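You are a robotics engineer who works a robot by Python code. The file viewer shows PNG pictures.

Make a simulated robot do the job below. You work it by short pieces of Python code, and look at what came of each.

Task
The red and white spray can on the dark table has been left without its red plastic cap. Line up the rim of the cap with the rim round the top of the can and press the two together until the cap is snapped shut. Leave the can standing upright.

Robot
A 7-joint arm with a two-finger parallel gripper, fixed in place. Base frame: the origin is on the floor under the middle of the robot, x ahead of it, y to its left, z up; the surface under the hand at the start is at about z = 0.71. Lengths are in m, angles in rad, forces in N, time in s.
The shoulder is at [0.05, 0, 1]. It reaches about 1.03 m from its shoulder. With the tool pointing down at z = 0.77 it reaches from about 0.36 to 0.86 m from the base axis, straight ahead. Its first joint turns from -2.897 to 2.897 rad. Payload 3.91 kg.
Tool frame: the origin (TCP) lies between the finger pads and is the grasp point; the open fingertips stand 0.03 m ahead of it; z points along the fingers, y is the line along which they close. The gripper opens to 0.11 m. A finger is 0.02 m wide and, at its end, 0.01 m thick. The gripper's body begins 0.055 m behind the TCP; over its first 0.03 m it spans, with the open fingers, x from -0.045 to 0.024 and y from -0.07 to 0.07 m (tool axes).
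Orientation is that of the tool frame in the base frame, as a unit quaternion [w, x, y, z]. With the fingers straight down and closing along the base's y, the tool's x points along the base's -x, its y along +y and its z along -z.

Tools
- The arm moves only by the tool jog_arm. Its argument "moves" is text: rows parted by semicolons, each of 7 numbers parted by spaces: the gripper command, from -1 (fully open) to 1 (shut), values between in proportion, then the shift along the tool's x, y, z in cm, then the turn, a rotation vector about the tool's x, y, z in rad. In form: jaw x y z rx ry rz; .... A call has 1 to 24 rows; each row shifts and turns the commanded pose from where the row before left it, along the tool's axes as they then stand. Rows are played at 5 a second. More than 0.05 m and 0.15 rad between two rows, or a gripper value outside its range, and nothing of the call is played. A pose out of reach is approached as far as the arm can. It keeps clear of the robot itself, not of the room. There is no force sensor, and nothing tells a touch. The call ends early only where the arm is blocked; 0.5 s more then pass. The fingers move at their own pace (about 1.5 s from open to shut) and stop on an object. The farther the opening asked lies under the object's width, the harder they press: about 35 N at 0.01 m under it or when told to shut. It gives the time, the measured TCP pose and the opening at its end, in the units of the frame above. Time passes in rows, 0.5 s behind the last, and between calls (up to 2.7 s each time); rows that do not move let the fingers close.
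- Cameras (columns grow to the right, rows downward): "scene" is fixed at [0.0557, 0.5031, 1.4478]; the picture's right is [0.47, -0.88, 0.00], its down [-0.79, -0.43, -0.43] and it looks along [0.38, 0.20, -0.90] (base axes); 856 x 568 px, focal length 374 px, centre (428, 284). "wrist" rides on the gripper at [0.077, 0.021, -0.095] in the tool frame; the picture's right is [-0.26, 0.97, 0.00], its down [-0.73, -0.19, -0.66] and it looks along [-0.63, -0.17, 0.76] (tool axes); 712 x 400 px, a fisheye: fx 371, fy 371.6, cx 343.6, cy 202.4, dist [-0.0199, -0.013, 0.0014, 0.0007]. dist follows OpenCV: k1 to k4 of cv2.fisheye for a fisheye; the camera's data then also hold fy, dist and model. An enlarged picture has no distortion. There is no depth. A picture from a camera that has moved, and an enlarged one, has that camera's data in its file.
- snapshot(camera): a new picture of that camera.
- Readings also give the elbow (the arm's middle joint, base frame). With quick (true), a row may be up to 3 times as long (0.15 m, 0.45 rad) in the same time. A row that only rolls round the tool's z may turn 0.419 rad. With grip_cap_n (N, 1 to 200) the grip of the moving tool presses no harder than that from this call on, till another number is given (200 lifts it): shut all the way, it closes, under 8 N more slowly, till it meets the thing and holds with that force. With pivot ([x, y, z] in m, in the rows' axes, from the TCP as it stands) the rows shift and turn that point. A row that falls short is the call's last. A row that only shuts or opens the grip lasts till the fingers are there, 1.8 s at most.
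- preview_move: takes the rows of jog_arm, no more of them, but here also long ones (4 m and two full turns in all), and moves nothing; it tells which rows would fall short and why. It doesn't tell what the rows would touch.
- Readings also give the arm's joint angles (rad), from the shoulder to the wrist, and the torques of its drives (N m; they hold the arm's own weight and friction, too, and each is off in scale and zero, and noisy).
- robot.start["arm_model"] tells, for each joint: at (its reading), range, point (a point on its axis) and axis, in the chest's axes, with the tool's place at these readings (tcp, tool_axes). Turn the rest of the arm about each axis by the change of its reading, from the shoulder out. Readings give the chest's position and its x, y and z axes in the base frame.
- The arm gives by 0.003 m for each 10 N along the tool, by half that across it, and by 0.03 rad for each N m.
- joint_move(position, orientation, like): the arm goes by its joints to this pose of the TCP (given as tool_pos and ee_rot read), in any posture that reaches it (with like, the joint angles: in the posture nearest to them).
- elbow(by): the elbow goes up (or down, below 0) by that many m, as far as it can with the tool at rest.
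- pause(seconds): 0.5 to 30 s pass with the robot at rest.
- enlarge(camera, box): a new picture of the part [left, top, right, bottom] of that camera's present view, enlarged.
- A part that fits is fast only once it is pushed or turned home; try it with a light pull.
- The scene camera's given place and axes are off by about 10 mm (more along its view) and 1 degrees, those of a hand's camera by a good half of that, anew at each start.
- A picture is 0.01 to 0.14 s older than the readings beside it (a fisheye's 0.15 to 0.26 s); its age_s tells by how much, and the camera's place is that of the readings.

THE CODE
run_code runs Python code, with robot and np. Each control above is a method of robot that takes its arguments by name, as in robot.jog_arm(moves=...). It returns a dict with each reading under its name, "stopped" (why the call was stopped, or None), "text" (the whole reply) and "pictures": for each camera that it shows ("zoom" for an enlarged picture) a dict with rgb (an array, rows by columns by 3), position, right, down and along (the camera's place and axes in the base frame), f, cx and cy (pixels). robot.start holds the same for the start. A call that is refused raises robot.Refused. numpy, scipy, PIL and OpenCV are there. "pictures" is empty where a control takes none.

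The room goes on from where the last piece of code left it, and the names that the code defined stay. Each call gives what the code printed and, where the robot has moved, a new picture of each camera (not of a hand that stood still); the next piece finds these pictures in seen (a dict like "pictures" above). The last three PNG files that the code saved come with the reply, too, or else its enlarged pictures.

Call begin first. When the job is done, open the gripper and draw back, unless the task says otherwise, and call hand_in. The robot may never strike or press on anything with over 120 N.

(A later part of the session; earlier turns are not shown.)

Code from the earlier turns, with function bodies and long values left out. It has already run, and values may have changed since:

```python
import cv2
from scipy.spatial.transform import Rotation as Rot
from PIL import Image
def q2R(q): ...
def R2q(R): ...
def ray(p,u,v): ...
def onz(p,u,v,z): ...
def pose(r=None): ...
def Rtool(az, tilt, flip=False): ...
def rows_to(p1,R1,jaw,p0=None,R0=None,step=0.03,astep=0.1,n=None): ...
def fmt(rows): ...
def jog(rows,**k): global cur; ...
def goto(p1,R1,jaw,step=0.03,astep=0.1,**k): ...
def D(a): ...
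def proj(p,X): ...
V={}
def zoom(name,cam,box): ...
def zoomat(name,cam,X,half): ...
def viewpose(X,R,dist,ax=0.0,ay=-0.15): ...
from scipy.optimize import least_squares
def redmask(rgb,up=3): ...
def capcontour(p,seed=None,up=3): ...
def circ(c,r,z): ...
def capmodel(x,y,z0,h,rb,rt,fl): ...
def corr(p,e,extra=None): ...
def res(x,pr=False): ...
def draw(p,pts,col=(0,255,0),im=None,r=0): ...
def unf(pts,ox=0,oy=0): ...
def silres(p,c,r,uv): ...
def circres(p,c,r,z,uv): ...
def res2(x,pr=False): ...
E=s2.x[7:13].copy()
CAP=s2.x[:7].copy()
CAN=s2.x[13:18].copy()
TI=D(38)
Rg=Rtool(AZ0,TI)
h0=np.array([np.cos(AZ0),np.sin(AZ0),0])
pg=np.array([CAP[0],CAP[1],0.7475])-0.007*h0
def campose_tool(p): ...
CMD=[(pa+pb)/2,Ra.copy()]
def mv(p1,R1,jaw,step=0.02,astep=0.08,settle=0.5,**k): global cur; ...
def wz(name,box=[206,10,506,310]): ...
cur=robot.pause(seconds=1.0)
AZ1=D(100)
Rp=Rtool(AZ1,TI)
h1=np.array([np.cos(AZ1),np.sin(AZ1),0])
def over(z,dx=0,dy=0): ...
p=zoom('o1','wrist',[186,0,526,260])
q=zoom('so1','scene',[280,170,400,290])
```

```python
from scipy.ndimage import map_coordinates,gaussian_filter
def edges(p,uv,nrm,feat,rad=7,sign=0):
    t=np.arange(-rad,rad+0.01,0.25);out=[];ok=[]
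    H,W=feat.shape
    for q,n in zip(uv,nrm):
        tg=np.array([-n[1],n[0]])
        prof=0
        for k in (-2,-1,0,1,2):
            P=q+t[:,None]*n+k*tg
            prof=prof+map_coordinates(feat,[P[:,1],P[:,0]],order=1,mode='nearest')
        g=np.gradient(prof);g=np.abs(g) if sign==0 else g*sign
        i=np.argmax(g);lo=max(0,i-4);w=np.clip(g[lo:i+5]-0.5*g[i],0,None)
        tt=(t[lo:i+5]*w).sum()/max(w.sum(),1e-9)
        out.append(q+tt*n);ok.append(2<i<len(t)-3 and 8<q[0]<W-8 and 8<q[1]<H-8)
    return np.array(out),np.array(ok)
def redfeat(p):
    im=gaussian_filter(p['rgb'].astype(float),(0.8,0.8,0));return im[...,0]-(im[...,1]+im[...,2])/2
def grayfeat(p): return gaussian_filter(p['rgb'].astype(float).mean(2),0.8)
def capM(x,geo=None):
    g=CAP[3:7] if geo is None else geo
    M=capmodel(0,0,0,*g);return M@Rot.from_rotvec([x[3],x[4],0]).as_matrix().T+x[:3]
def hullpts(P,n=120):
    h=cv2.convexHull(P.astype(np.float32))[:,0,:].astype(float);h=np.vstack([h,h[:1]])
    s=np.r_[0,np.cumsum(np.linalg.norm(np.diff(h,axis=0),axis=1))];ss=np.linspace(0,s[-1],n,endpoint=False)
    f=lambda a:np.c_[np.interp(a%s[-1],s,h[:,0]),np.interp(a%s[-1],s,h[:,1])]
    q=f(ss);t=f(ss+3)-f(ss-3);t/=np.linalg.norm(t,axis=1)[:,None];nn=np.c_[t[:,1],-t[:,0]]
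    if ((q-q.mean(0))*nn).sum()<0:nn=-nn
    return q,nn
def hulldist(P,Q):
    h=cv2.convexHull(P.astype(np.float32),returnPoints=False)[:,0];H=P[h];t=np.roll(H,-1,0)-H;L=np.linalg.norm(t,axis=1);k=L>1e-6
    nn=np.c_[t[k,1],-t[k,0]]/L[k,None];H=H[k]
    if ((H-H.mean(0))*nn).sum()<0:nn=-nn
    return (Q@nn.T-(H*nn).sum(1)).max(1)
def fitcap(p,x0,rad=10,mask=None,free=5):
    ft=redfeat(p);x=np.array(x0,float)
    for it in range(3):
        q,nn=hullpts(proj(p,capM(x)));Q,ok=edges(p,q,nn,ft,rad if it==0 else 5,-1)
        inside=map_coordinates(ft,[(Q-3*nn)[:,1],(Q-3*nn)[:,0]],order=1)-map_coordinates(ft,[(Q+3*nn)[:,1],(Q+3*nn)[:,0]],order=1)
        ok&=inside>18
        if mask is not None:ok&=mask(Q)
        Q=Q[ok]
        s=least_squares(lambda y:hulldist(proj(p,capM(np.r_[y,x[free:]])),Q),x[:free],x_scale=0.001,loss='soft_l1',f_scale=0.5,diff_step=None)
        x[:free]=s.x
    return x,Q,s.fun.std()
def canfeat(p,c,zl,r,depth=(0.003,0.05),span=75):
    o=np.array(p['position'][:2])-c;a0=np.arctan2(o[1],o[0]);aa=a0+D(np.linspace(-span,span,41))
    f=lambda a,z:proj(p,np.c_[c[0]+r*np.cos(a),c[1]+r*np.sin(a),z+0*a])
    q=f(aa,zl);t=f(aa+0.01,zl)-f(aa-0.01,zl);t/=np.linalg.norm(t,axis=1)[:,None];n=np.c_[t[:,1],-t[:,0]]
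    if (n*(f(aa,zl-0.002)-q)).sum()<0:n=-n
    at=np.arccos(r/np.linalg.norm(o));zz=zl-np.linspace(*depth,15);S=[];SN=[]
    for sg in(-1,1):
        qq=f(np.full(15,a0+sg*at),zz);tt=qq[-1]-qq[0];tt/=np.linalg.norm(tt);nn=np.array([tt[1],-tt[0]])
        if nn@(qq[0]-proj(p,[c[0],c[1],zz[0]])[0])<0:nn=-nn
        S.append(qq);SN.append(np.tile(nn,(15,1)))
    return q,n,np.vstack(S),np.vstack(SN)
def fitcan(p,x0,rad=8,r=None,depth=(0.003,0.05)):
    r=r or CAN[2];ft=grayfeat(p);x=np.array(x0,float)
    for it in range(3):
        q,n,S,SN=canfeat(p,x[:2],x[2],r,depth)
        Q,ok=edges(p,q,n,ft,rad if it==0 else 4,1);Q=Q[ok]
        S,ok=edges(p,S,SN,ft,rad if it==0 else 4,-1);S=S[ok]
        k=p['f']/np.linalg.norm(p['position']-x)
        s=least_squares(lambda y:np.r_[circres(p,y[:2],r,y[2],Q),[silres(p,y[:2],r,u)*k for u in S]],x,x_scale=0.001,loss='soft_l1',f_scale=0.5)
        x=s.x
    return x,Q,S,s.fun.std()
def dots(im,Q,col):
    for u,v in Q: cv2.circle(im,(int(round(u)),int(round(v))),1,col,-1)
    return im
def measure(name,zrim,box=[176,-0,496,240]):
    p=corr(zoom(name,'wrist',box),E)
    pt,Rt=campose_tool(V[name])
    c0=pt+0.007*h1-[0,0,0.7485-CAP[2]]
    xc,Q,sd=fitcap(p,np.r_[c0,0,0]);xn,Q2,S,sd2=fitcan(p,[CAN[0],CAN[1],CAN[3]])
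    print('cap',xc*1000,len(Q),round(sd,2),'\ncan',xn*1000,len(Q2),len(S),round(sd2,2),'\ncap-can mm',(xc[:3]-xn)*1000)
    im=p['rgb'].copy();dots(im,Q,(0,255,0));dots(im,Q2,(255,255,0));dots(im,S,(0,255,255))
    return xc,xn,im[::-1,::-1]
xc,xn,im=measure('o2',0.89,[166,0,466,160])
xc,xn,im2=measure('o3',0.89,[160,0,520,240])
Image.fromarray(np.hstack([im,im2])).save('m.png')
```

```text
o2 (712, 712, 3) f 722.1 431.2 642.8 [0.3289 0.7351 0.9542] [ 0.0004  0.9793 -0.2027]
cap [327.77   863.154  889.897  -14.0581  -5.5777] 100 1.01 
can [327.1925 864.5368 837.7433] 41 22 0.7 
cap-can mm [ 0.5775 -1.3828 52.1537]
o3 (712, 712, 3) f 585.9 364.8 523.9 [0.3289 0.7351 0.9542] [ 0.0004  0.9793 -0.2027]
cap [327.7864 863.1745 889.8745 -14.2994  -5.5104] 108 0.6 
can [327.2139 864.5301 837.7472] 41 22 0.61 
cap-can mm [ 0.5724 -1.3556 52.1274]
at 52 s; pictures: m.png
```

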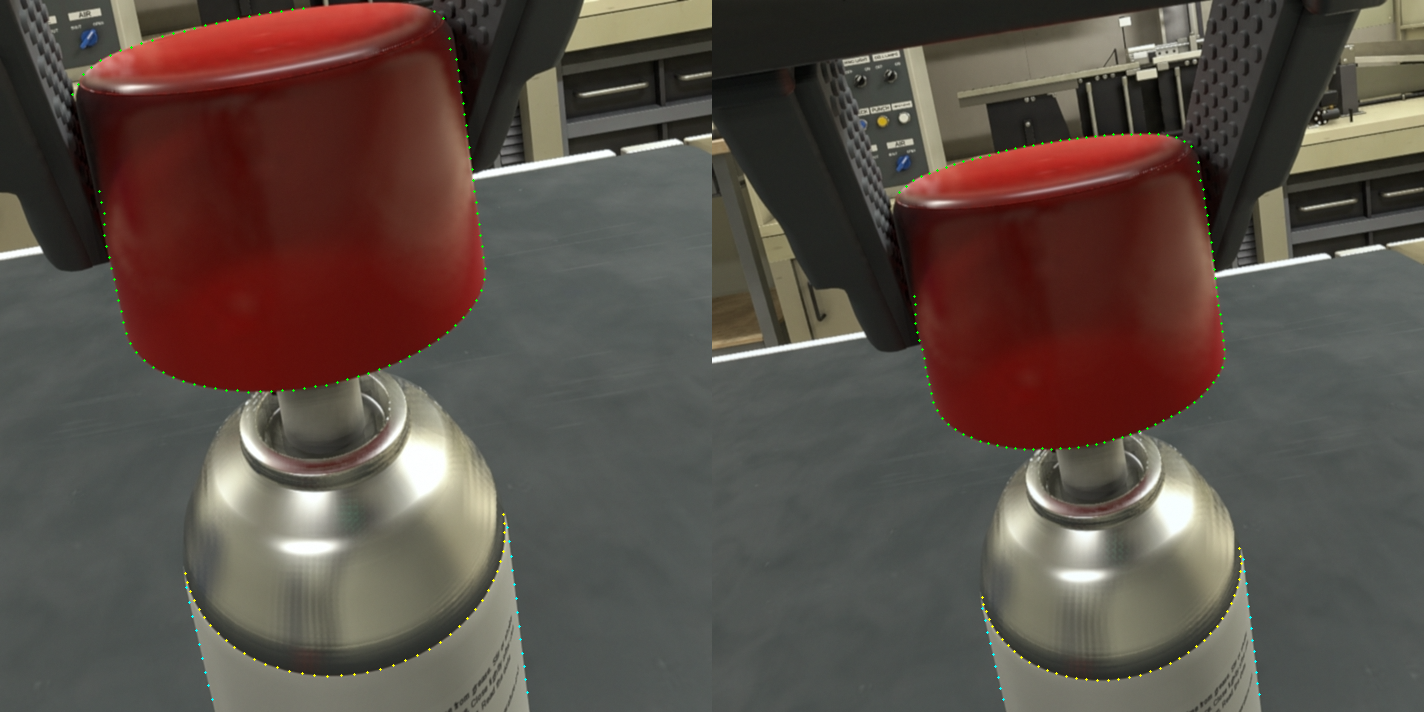

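```python
for n in ('l_cap','m_cap','pre','post','lift'):
    p=corr(V[n],E);pt,Rt=campose_tool(V[n])
    c0=np.r_[CAP[:3]] if n!='lift' else pt+0.007*h0-[0,0,0.7485-CAP[2]]
    x,Q,sd=fitcap(p,np.r_[c0,0,0]);Rc=np.c_[p['right'],p['down'],p['along']]
    ax=Rot.from_rotvec([x[3],x[4],0]).as_matrix()[:,2]
    print(n,x*1000,round(sd,2),'in cam',Rc.T@(x[:3]-p['position'])*1000,Rc.T@ax)
p=corr(V['o3'],E);Rc=np.c_[p['right'],p['down'],p['along']];print('now',Rc.T@(xc[:3]-p['position'])*1000,Rc.T@Rot.from_rotvec([xc[3],xc[4],0]).as_matrix()[:,2])
# scene camera: correct its pose from the known can and cap
ps=V['s_can'];x,Q,S,sd=fitcan(ps,onz(ps,371,200,0.836),rad=12,depth=(0.005,0.08));print(x,sd)
xs,Qs,sd=fitcap(V['s_cap'],np.r_[onz(V['s_cap'],420,264,0.757)-[0,0,0.045],0,0],rad=14,free=3);print(xs,sd)
def res3(e):
    a=corr(ps,e);b=corr(V['s_cap'],e)
    return np.r_[circres(a,CAN[:2],CAN[2],CAN[3]+0.001,Q),[silres(a,CAN[:2],CAN[2],u)*3100 for u in S],hulldist(proj(b,capmodel(*CAP)),Qs),e[:3]/0.01*2,e[3:]/0.017*2]
s3=least_squares(res3,np.zeros(6),x_scale=0.001,loss='soft_l1');ES=s3.x;print(ES*1000,s3.fun.std())
q=corr(zoom('so2','scene',[295,180,375,260]),ES)
im=draw(q,circ(CAN[:2],CAN[2],CAN[3]+0.001));im=draw(q,capM(xc)[:480],(0,255,255),im)
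Image.fromarray(im).save('m.png')
```

```text
l_cap [179.9063 622.0918 711.6425 -11.769   -1.6142] 0.24 in cam [-13.3988 -83.6017 141.0167] [ 0.1613  0.966  -0.2023]
m_cap [180.4838 621.8659 710.3049 -10.2306  -0.5332] 0.16 in cam [ -4.0624 -46.4416 134.7047] [ 0.161   0.9652 -0.2056]
pre [179.709  621.9637 710.906  -12.0529   1.9573] 0.39 in cam [ -3.2892 -38.277  131.8233] [ 0.1608  0.9659 -0.2027]
post [181.2056 622.9021 711.1515 -11.709   -0.2248] 0.66 in cam [ -4.001  -37.5535 131.8646] [ 0.1691  0.9653 -0.1991]
lift [183.3634 622.9533 880.5768  -9.6368   3.2177] 0.71 in cam [ -3.9827 -37.8013 131.9168] [ 0.1643  0.9663 -0.1982]
now [ -4.0362 -37.7933 131.8645] [ 0.1672  0.9661 -0.1964]
[0.3243 0.8629 0.8348] 0.6142044544027568
[0.1739 0.6236 0.7101 0.     0.    ] 0.3025120272562357
[  5.7499   1.2481  -2.9966  10.186   -4.3724 -15.5368] 0.34559292317900747
so2 (568, 856, 3) f 2658.3 1088.3 738.4 [0.0557 0.5031 1.4478] [ 0.3803  0.2044 -0.902 ]
at 52 s; pictures: m.png
```

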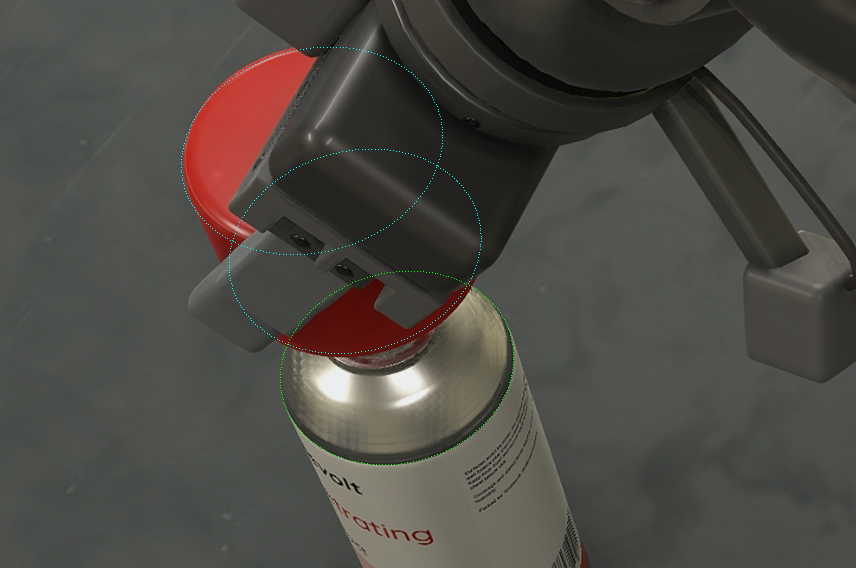

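```python
Rp2=Rot.from_rotvec([0.003,0.004,0]).as_matrix()@Rp
mv(CMD[0]+[-0.0004,0.0012,-0.038],Rp2,1,step=0.008,settle=0.8)
def both(tag):
    global xc,xn
    xc,xn,im=measure('w'+tag,0,[176,0,496,240])
    q=corr(zoom('s'+tag,'scene',[302,200,370,268]),ES)
    i2=draw(q,circ(CAN[:2],CAN[2],CAN[3]+0.001));i2=draw(q,capM(np.r_[xc[:3]-xn+[CAN[0],CAN[1],CAN[3]+0.001],xc[3]+0.011,xc[4]])[:480],(0,255,255),i2)
    Image.fromarray(im).save('m.png');Image.fromarray(i2).save('m2.png')
both('4')
```

```text
at [0.3293 0.8578 0.8901] err [ 1.5 -0.8  1.4 -1.4 -1.1  0.1] w 0.0643 tq [-0.26, -34.87, 3.44, -10.56, 0.49, -0.57, 0.04] 
w4 (712, 712, 3) f 675.3 375.7 545.5 [0.3304 0.7372 0.9159] [-0.0017  0.9791 -0.2036]
cap [328.8445 865.2934 851.4216 -13.4218  -1.5935] 106 0.82 
can [327.3392 861.3319 838.4586] 20 28 1.4 
cap-can mm [ 1.5054  3.9615 12.963 ]
s4 (568, 856, 3) f 3127.4 1196.5 701.6 [0.0557 0.5031 1.4478] [ 0.3803  0.2044 -0.902 ]
at 54 s; pictures: scene, wrist, m.png, m2.png
```

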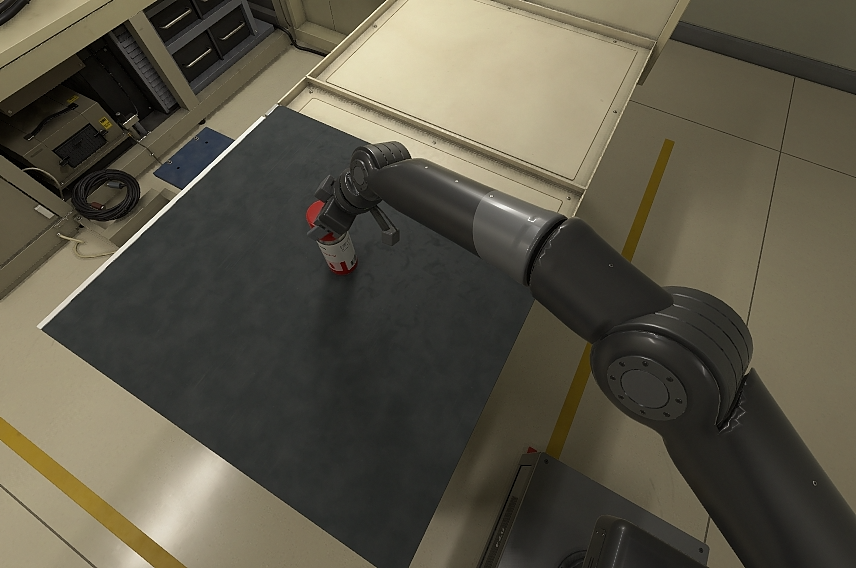

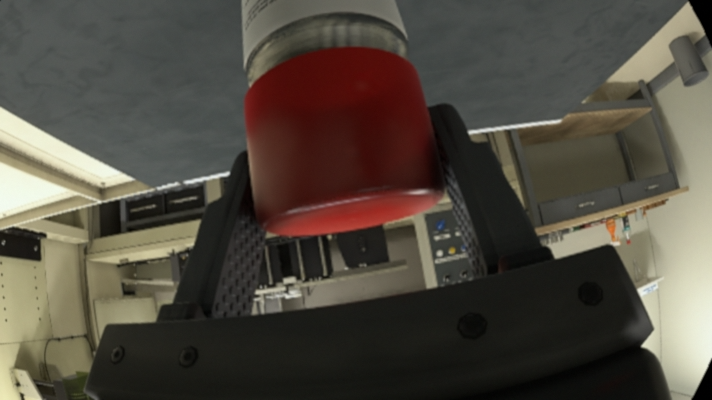

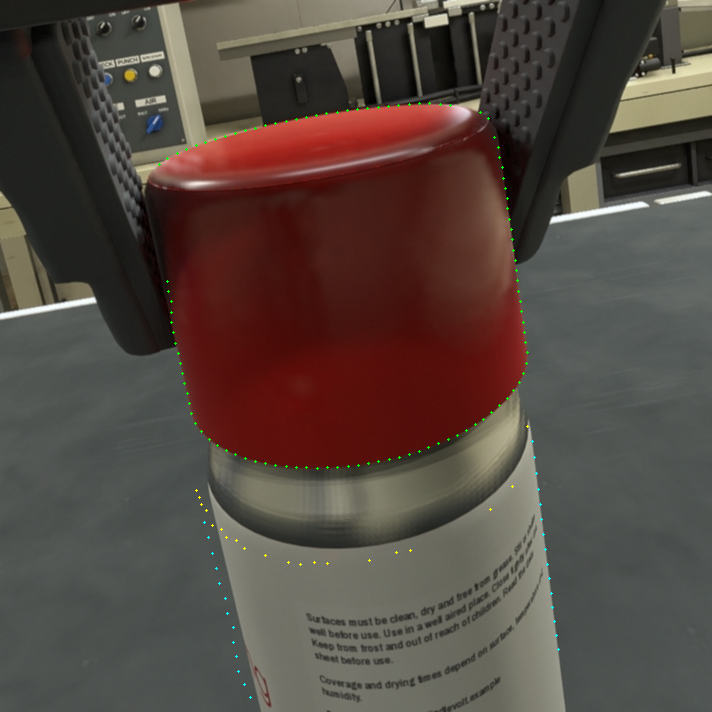

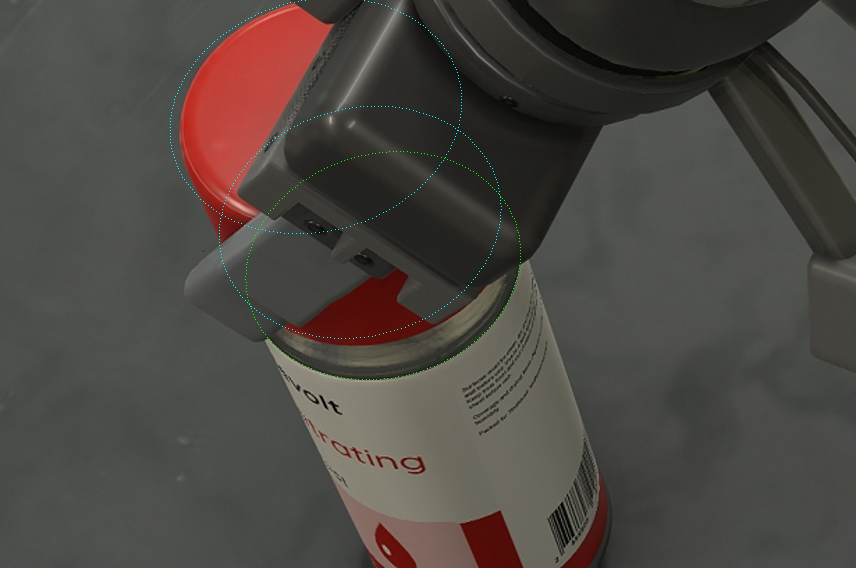

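```python
def measure(name,zrim,box=[176,-0,496,240]):
    p=corr(zoom(name,'wrist',box),E)
    pt,Rt=campose_tool(V[name])
    c0=pt+0.007*h1-[0,0,0.7485-CAP[2]]
    xc,Q,sd=fitcap(p,np.r_[c0,0,0],rad=14);xn,Q2,S,sd2=fitcan(p,[xc[0],xc[1],CAN[3]+0.0015],rad=18,depth=(0.003,0.04))
    print('cap',xc*1000,len(Q),round(sd,2),'\ncan',xn*1000,len(Q2),len(S),round(sd2,2),'\ncap-can mm',(xc[:3]-xn)*1000)
    Rc=np.c_[p['right'],p['down'],p['along']];print('cap in cam',Rc.T@(xc[:3]-p['position'])*1000,'can in cam',Rc.T@(xn-p['position'])*1000)
    im=p['rgb'].copy();dots(im,Q,(0,255,0));dots(im,Q2,(255,255,0));dots(im,S,(0,255,255))
    return xc,xn,im[::-1,::-1]
both('5')
```

```text
w5 (712, 712, 3) f 675.3 375.7 545.5 [0.3304 0.7372 0.9159] [-0.0017  0.9791 -0.2036]
cap [328.844  865.2754 851.4322 -13.5002  -1.8644] 106 0.77 
can [328.1703 865.1761 837.4948] 41 30 0.7 
cap-can mm [ 0.6737  0.0992 13.9374]
cap in cam [ -4.0159 -37.8148 131.9301] can in cam [ -5.6582 -51.3751 134.7821]
s5 (568, 856, 3) f 3127.4 1196.5 701.6 [0.0557 0.5031 1.4478] [ 0.3803  0.2044 -0.902 ]
at 54 s; pictures: m.png, m2.png
```

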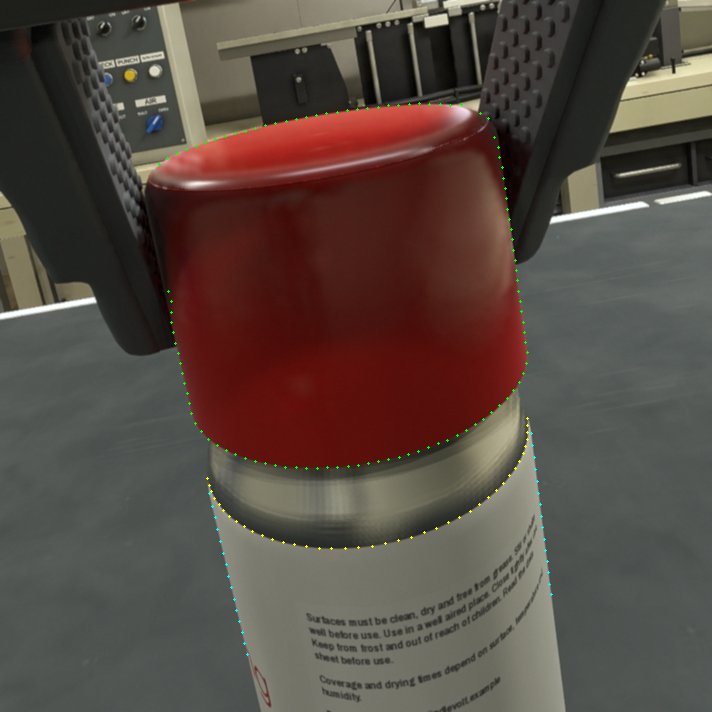

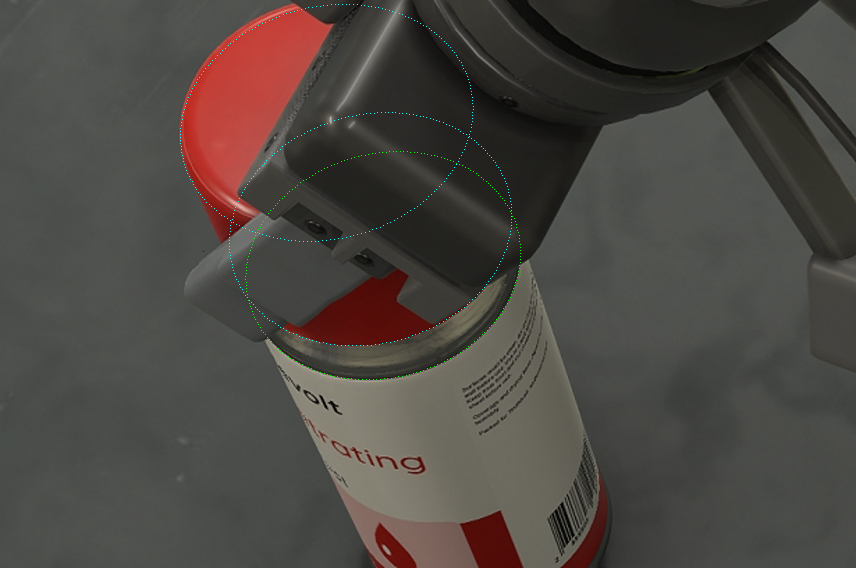

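```python
mv(CMD[0]+[-0.0006,0,-0.007],Rp2,1,step=0.003,settle=0.8);both('6')
mv(CMD[0]+[0,0,-0.003],Rp2,1,step=0.0015,settle=0.8);both('7')
```

```text
at [0.3281 0.8575 0.882 ] err [ 0.9 -1.1  0.3 -1.4 -1.1  0.1] w 0.0643 tq [-0.71, -35.23, 3.02, -10.78, 0.47, -0.6, 0.06] 
w6 (712, 712, 3) f 675.3 375.7 545.5 [0.3291 0.7383 0.9095] [-0.0019  0.9793 -0.2026]
cap [327.5248 866.4451 845.1626 -12.4855  -1.3682] 104 0.66 
can [327.6384 865.5098 838.0269] 41 30 0.69 
cap-can mm [-0.1136  0.9353  7.1357]
cap in cam [ -4.0061 -37.8244 131.9339] can in cam [ -5.3236 -44.8763 132.5198]
s6 (568, 856, 3) f 3127.4 1196.5 701.6 [0.0557 0.5031 1.4478] [ 0.3803  0.2044 -0.902 ]
at [0.3271 0.8571 0.8811] err [-0.1 -1.5  2.4 -2.9  0.1  0.6] w 0.0643 tq [-0.68, -35.17, 3.33, -11.0, 0.49, -0.56, 0.06] 
w7 (712, 712, 3) f 675.3 375.7 545.5 [0.3291 0.7375 0.9067] [-0.0007  0.9791 -0.2034]
cap [327.6536 865.5404 842.2729 -15.1841  -1.9039] 106 0.75 
can [327.613  864.6706 838.305 ] 41 30 0.7 
cap-can mm [0.0406 0.8698 3.9679]
cap in cam [ -4.0155 -37.8164 131.8736] can in cam [ -4.6595 -41.8272 131.8614]
s7 (568, 856, 3) f 3127.4 1196.5 701.6 [0.0557 0.5031 1.4478] [ 0.3803  0.2044 -0.902 ]
at 58 s; pictures: scene, wrist, m.png, m2.png
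```

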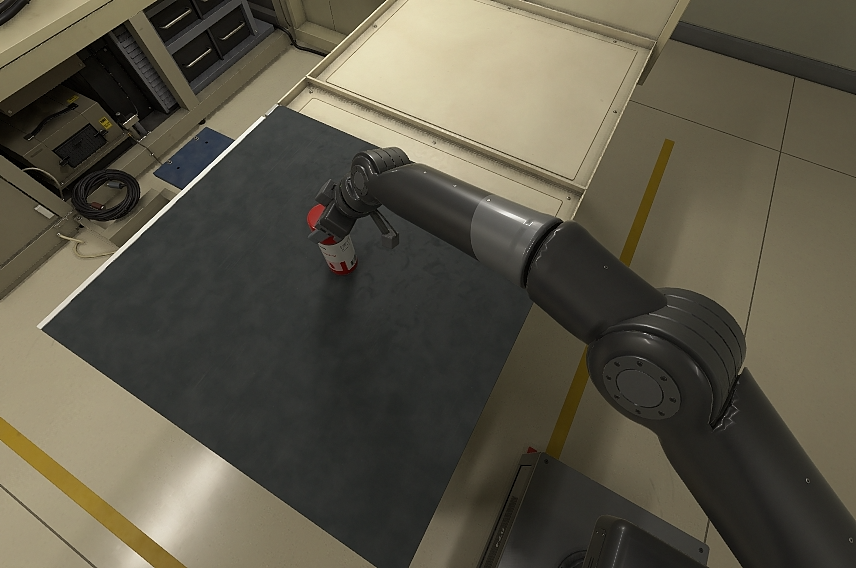

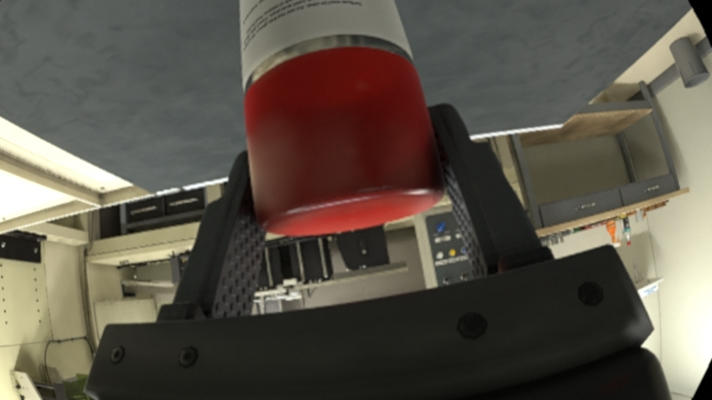

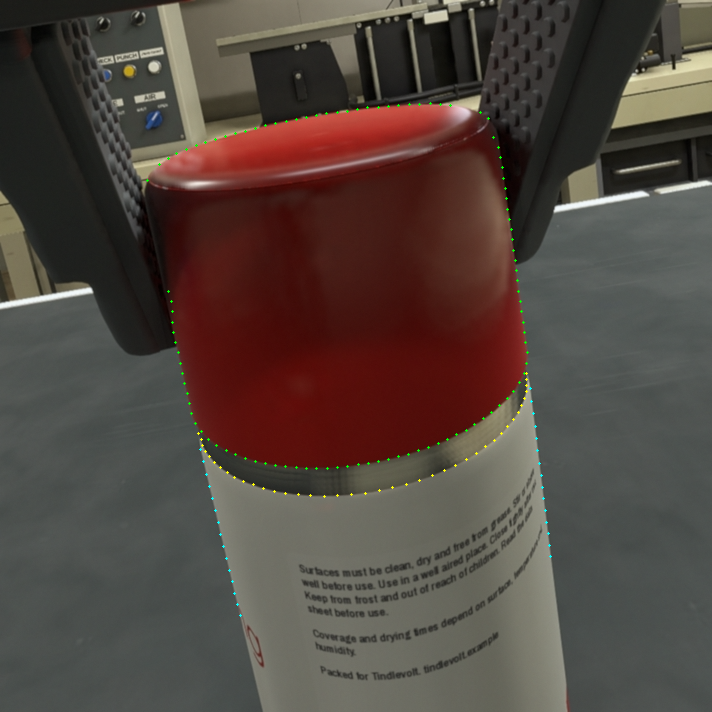

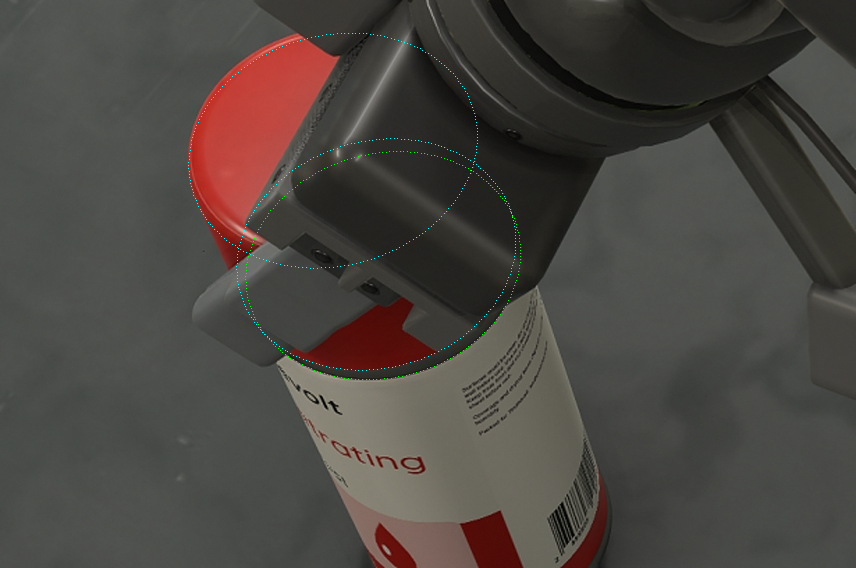

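```python
mv(CMD[0]+[0,-0.0004,-0.002],Rp2,1,step=0.001,settle=0.8);both('8')
mv(CMD[0]+[0,0,-0.002],Rp2,1,step=0.001,settle=0.8);both('9')
```

```text
at [0.3286 0.8573 0.8787] err [ 1.4 -0.9  2.   0.2  0.8 -0.7] w 0.0643 tq [-0.74, -34.42, 3.06, -10.19, 0.47, -0.52, 0.02] 
w8 (712, 712, 3) f 675.3 375.7 545.5 [0.3285 0.7369 0.9045] [-0.0017  0.9791 -0.2032]
cap [326.9439 864.9008 840.1164 -15.4545  -3.2517] 106 0.77 
can [327.4141 864.4351 837.2552] 41 30 0.67 
cap-can mm [-0.4702  0.4657  2.8612]
cap in cam [ -4.0164 -37.8054 131.8151] can in cam [ -4.9658 -40.5805 131.9611]
s8 (568, 856, 3) f 3127.4 1196.5 701.6 [0.0557 0.5031 1.4478] [ 0.3803  0.2044 -0.902 ]
at [0.3287 0.8573 0.8786] err [ 1.5 -0.9  3.9  0.4 -1.8 -1.6] w 0.0643 tq [-0.46, -31.58, 2.43, -8.77, 0.27, -0.28, 0.04] 
w9 (712, 712, 3) f 675.3 375.7 545.5 [0.3286 0.7371 0.9044] [-0.0005  0.9793 -0.2026]
cap [327.2444 865.1492 840.0785 -14.4244  -4.4322] 107 0.73 
can [327.6583 864.5872 837.3522] 41 30 0.67 
cap-can mm [-0.4139  0.562   2.7263]
cap in cam [ -4.0158 -37.7988 131.8335] can in cam [ -4.8874 -40.4743 131.8559]
s9 (568, 856, 3) f 3127.4 1196.5 701.6 [0.0557 0.5031 1.4478] [ 0.3803  0.2044 -0.902 ]
at 61 s; pictures: scene, wrist, m.png, m2.png
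```

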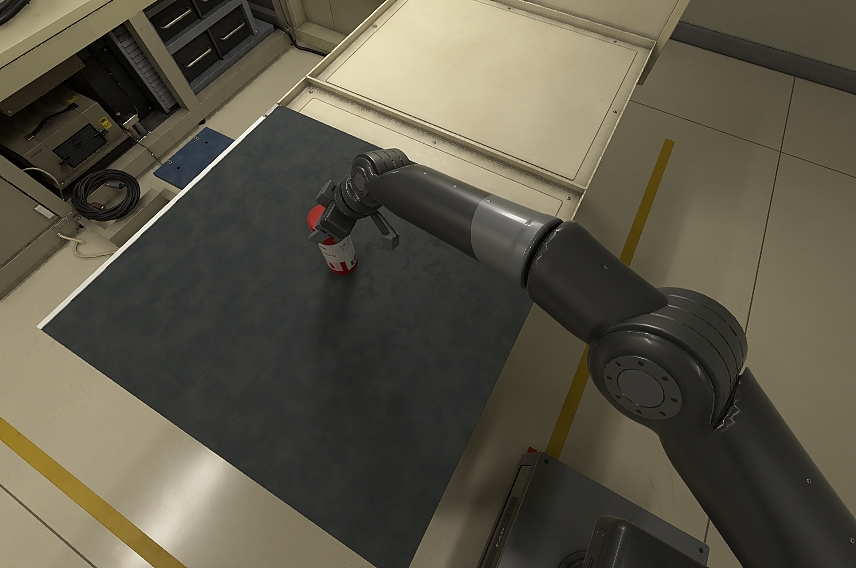

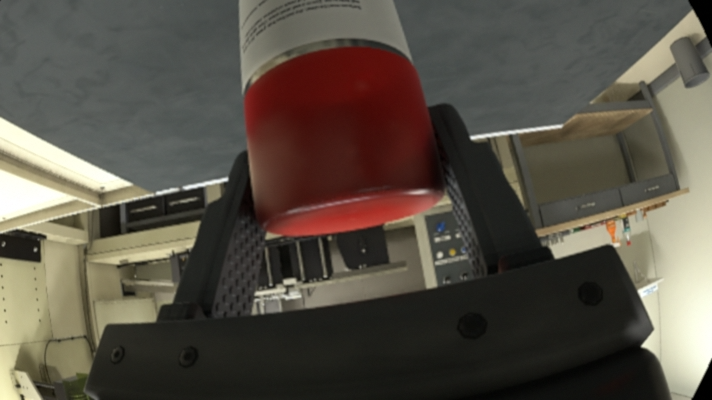

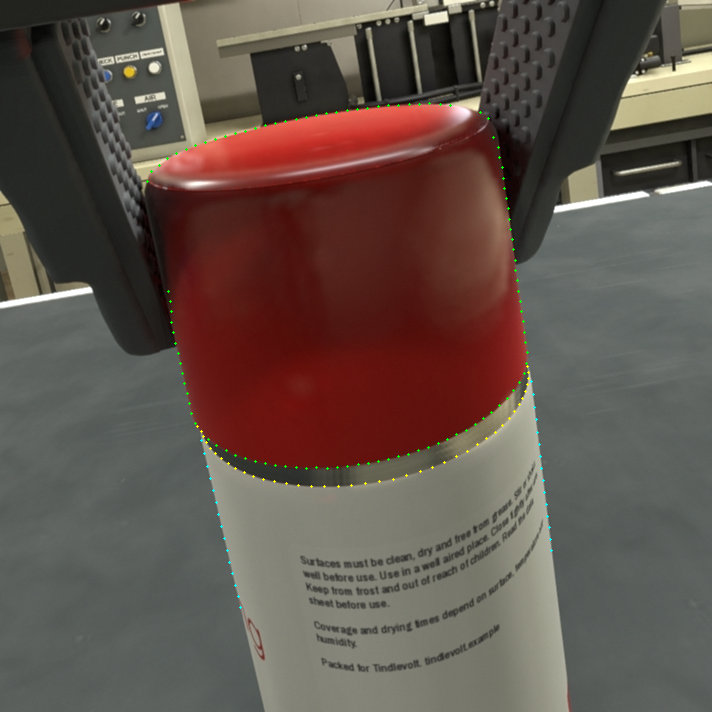

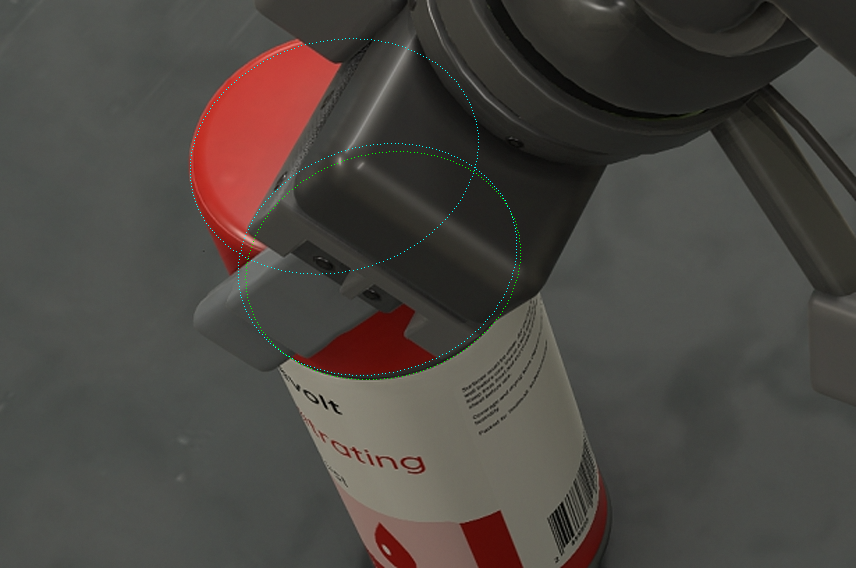

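```python
AM=robot.start['arm_model']
def fk(q):
    R=np.eye(3);t=np.zeros(3);axs=[];pts=[]
    for i in range(7):
        a=R@np.array(AM['axis'][i]);a/=np.linalg.norm(a);p=R@np.array(AM['point'][i])+t
        axs.append(a);pts.append(p);Ri=Rot.from_rotvec(a*(q[i]-AM['at'][i])).as_matrix()
        R=Ri@R;t=Ri@(t-p)+p
    return R@np.array(AM['tcp'])+t+[0,0,1.0005],np.array(axs),np.array(pts)+[0,0,1.0005]
tq0=np.mean([[-0.71,-35.23,3.02,-10.78,0.47,-0.6,0.06],[-0.68,-35.17,3.33,-11.0,0.49,-0.56,0.06]],0)
def force():
    tcp,axs,pts=fk(cur['joint angles']);c=tcp+0.007*h1-[0,0,0.02]
    J=np.cross(axs,c-pts);w=1/np.array([.25,.3,.2,.2,.05,.05,.05])
    F=np.linalg.lstsq(J*w[:,None],-(np.array(cur['joint torques'])-tq0)*w,rcond=None)[0]
    print('force on hand',F.round(1));return F
force()
def press(d,tag):
    mv(CMD[0]+[0,0,-d]+0.25*d*h1,Rp2,1,step=0.001,settle=0.6);F=force();both(tag);return F
F=press(0.003,'10')
F=press(0.003,'11')
```

```text
force on hand [-0.3 -0.6  4.4]
at [0.3288 0.8573 0.8785] err [ 1.7 -1.6  6.8  3.1 -1.6 -1.7] w 0.0643 tq [-0.2, -26.87, 1.23, -6.58, 0.0, 0.08, 0.04] 
force on hand [-0.8 -1.5  9.8]
w10 (712, 712, 3) f 675.3 375.7 545.5 [0.3286 0.7371 0.9043] [-0.0004  0.9794 -0.202 ]
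cap [327.2609 865.21   840.059  -13.5139  -4.4767] 108 0.85 
can [327.627  864.603  837.3368] 41 30 0.66 
cap-can mm [-0.3661  0.607   2.7222]
cap in cam [ -4.0177 -37.8016 131.8515] can in cam [ -4.8434 -40.4903 131.8275]
s10 (568, 856, 3) f 3127.4 1196.5 701.6 [0.0557 0.5031 1.4478] [ 0.3803  0.2044 -0.902 ]
at [0.3288 0.8576 0.8786] err [ 1.9 -2.1  9.9  3.1 -1.6 -1.7] w 0.0643 tq [-0.8, -22.96, 0.9, -4.4, -0.16, 0.0, -0.05] 
force on hand [-1.1 -5.  15.1]
w11 (712, 712, 3) f 675.3 375.7 545.5 [0.3286 0.7374 0.9045] [ 0.0002  0.9793 -0.2026]
cap [327.3363 865.4259 840.1556 -15.004   -4.159 ] 107 0.85 
can [327.6699 864.7817 837.4915] 41 30 0.67 
cap-can mm [-0.3336  0.6443  2.6641]
cap in cam [ -4.0288 -37.8366 131.815 ] can in cam [ -4.8155 -40.4823 131.7444]
s11 (568, 856, 3) f 3127.4 1196.5 701.6 [0.0557 0.5031 1.4478] [ 0.3803  0.2044 -0.902 ]
at 65 s; pictures: scene, wrist, m.png, m2.png
```

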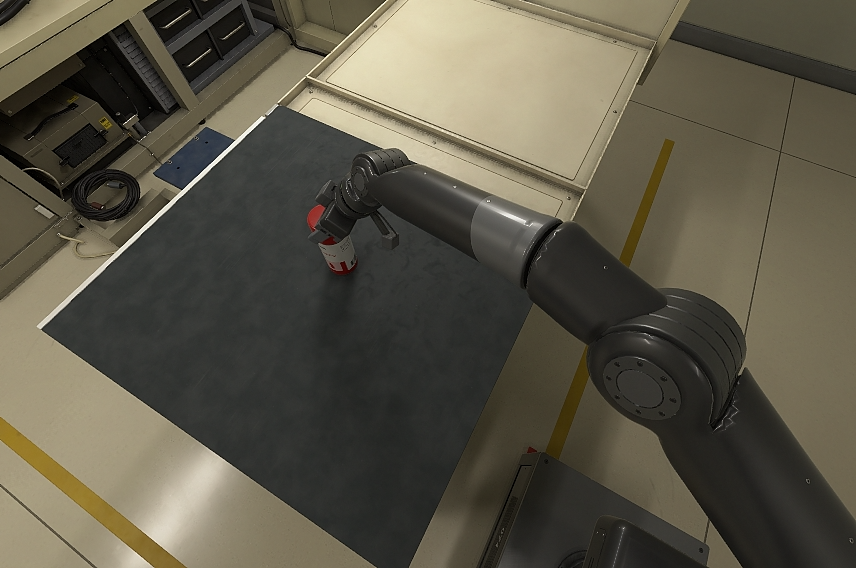

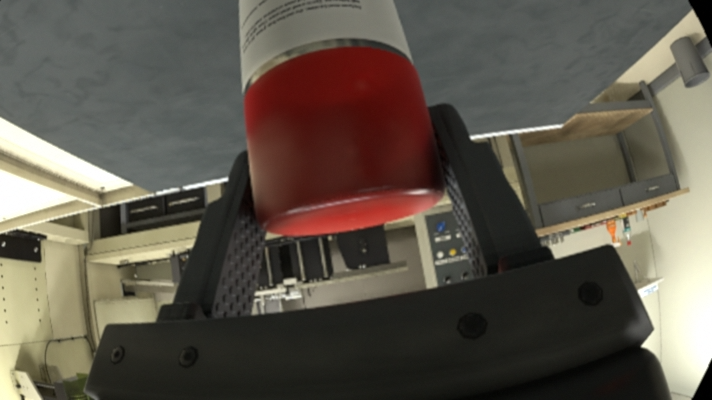

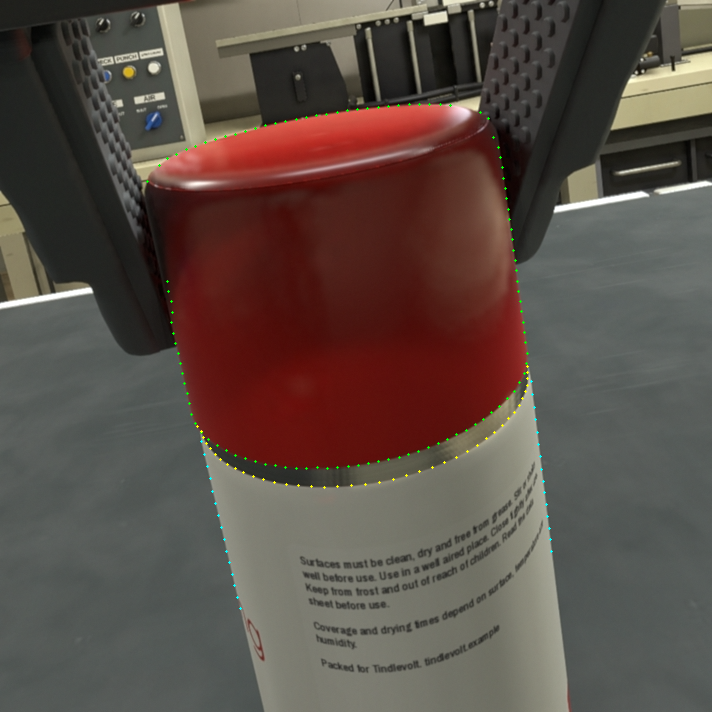

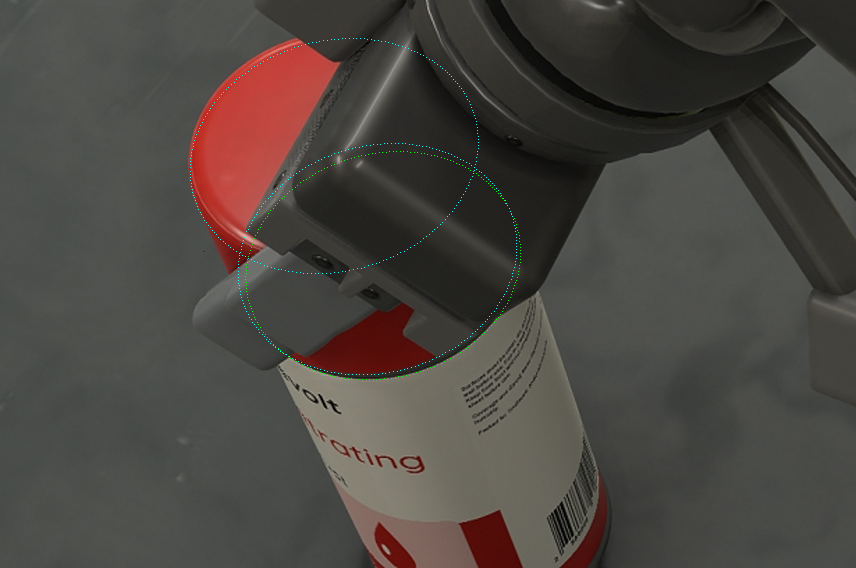

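```python
def press(d,tag,f=0.0,back=0.0):
    mv(CMD[0]+[0,0,-d]+(f*d-back)*h1,Rp2,1,step=0.001,settle=0.6);F=force();both(tag);return F
F=press(0.002,'12',back=0.0007)
F=press(0.003,'13')
```

```text
at [0.3289 0.8574 0.8785] err [ 1.9 -1.6 11.8  4.2  0.8 -4. ] w 0.0643 tq [0.6, -19.19, -0.31, -3.2, -0.56, 0.69, -0.05] 
force on hand [-2.  -2.6 18.3]
w12 (712, 712, 3) f 675.3 375.7 545.5 [0.3277 0.7369 0.9036] [-0.0012  0.9801 -0.1982]
cap [326.2611 865.1171 839.8709 -11.2262  -4.8559] 106 0.76 
can [326.5873 864.6037 837.0239] 41 30 0.66 
cap-can mm [-0.3263  0.5134  2.847 ]
cap in cam [ -4.0968 -37.8121 131.7029] can in cam [ -4.9068 -40.6073 131.7853]
s12 (568, 856, 3) f 3127.4 1196.5 701.6 [0.0557 0.5031 1.4478] [ 0.3803  0.2044 -0.902 ]
at [0.3289 0.8575 0.8783] err [ 1.9 -1.5 14.6  8.8 -0.6 -3.1] w 0.0642 tq [0.77, -15.74, -1.3, -0.95, -0.82, 1.0, -0.02] 
force on hand [-2.3 -3.1 22.8]
w13 (712, 712, 3) f 675.3 375.7 545.5 [0.3284 0.7369 0.904 ] [-0.0014  0.981  -0.1939]
cap [326.9309 865.1719 840.9621 -13.1252  -3.6661] 107 0.79 
can [327.2644 864.5662 838.2267] 41 30 0.65 
cap-can mm [-0.3334  0.6057  2.7355]
cap in cam [ -4.049  -37.7349 131.4632] can in cam [ -4.8484 -40.4404 131.4199]
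s13 (568, 856, 3) f 3127.4 1196.5 701.6 [0.0557 0.5031 1.4478] [ 0.3803  0.2044 -0.902 ]
at 68 s; pictures: scene, wrist, m.png, m2.png
```

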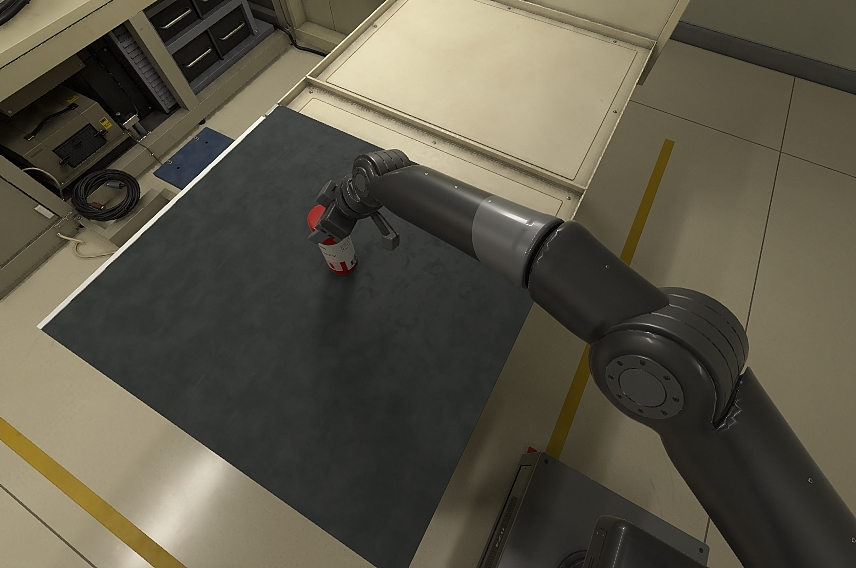

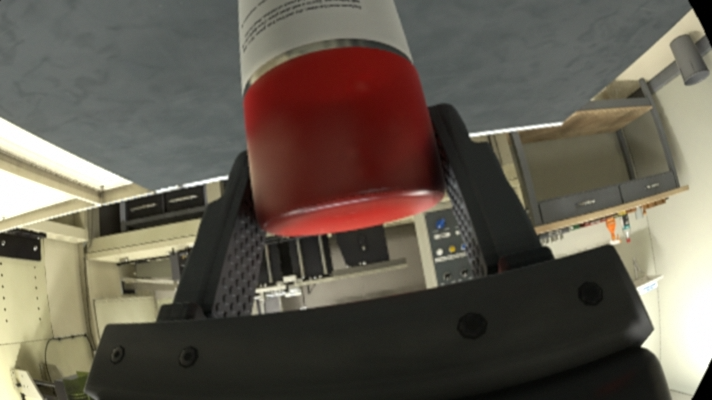

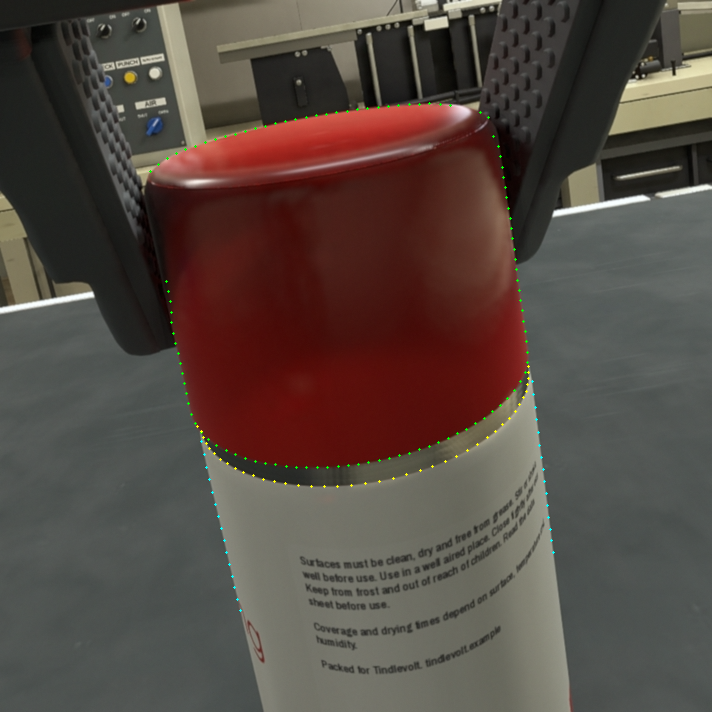

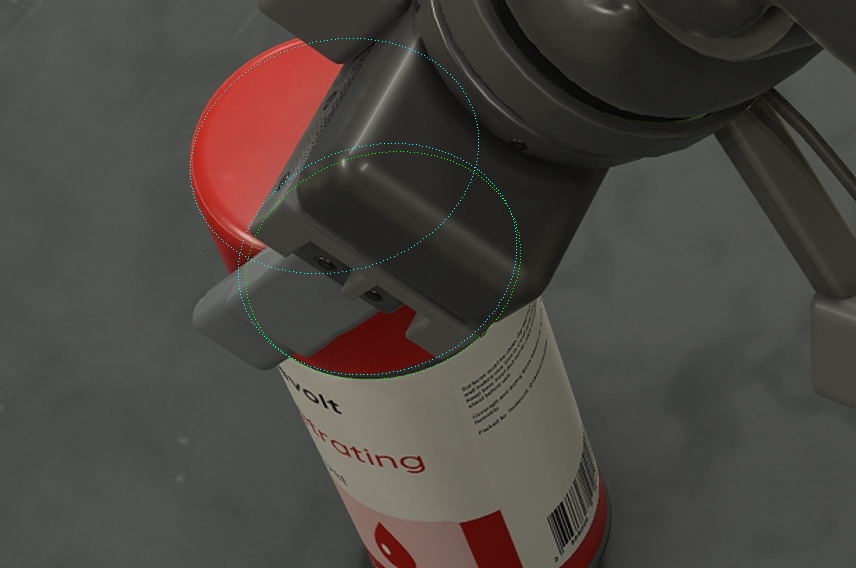

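```python
jog([[1,0,0,0,0,0,0]]*2,grip_cap_n=40)
for i in range(3):
    F=press(0.003,str(14+i))
    if (xc[2]-xn[2])<0.0015 or F[2]>40: break
```

```text
at [0.328  0.8582 0.879 ] err [ 1.  -0.8 18.3 10.5  1.3 -3.9] w 0.064 tq [1.33, -11.39, -2.56, 1.38, -1.13, 1.28, 0.02] 
force on hand [-3.2 -4.1 28.1]
w14 (712, 712, 3) f 675.3 375.7 545.5 [0.3286 0.737  0.9039] [-0.0008  0.9811 -0.1936]
cap [327.1699 865.2393 840.9649 -13.6133  -2.7308] 106 0.71 
can [327.4922 864.6632 838.2145] 41 30 0.63 
cap-can mm [-0.3223  0.5761  2.7504]
cap in cam [ -4.0822 -37.6905 131.4034] can in cam [ -4.8781 -40.4048 131.3915]
s14 (568, 856, 3) f 3127.4 1196.5 701.6 [0.0557 0.5031 1.4478] [ 0.3803  0.2044 -0.902 ]
at [0.3281 0.8584 0.8788] err [ 1.1 -0.6 21.1 14.9  2.6 -2.1] w 0.064 tq [1.5, -7.17, -3.83, 3.42, -1.45, 1.7, -0.01] 
force on hand [-3.7 -4.4 32.9]
w15 (712, 712, 3) f 675.3 375.7 545.5 [0.329  0.7369 0.9029] [ 0.0008  0.982  -0.1887]
cap [327.7885 865.2898 840.7517 -12.4817  -3.7163] 107 0.77 
can [328.1265 864.7438 837.9434] 41 30 0.65 
cap-can mm [-0.3381  0.546   2.8083]
cap in cam [ -4.0913 -37.5651 131.207 ] can in cam [ -4.9133 -40.3263 131.2224]
s15 (568, 856, 3) f 3127.4 1196.5 701.6 [0.0557 0.5031 1.4478] [ 0.3803  0.2044 -0.902 ]
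at [0.3286 0.8591 0.8773] err [ 1.6  0.1 22.6 17.9  3.3 -3.4] w 0.0638 tq [2.01, -5.54, -4.38, 5.14, -1.59, 2.32, -0.03] 
force on hand [-3.3 -1.9 34.7]
w16 (712, 712, 3) f 675.3 375.7 545.5 [0.3288 0.7373 0.8997] [-0.0008  0.9833 -0.182 ]
cap [327.3603 865.9021 839.6136 -10.6714  -2.7224] 108 0.83 
can [327.7099 865.3316 836.7609] 41 30 0.63 
cap-can mm [-0.3496  0.5705  2.8527]
cap in cam [ -3.9099 -36.455  130.7837] can in cam [ -4.7528 -39.261  130.7634]
s16 (568, 856, 3) f 3127.4 1196.5 701.6 [0.0557 0.5031 1.4478] [ 0.3803  0.2044 -0.902 ]
at 74 s; pictures: scene, wrist, m.png, m2.png
```

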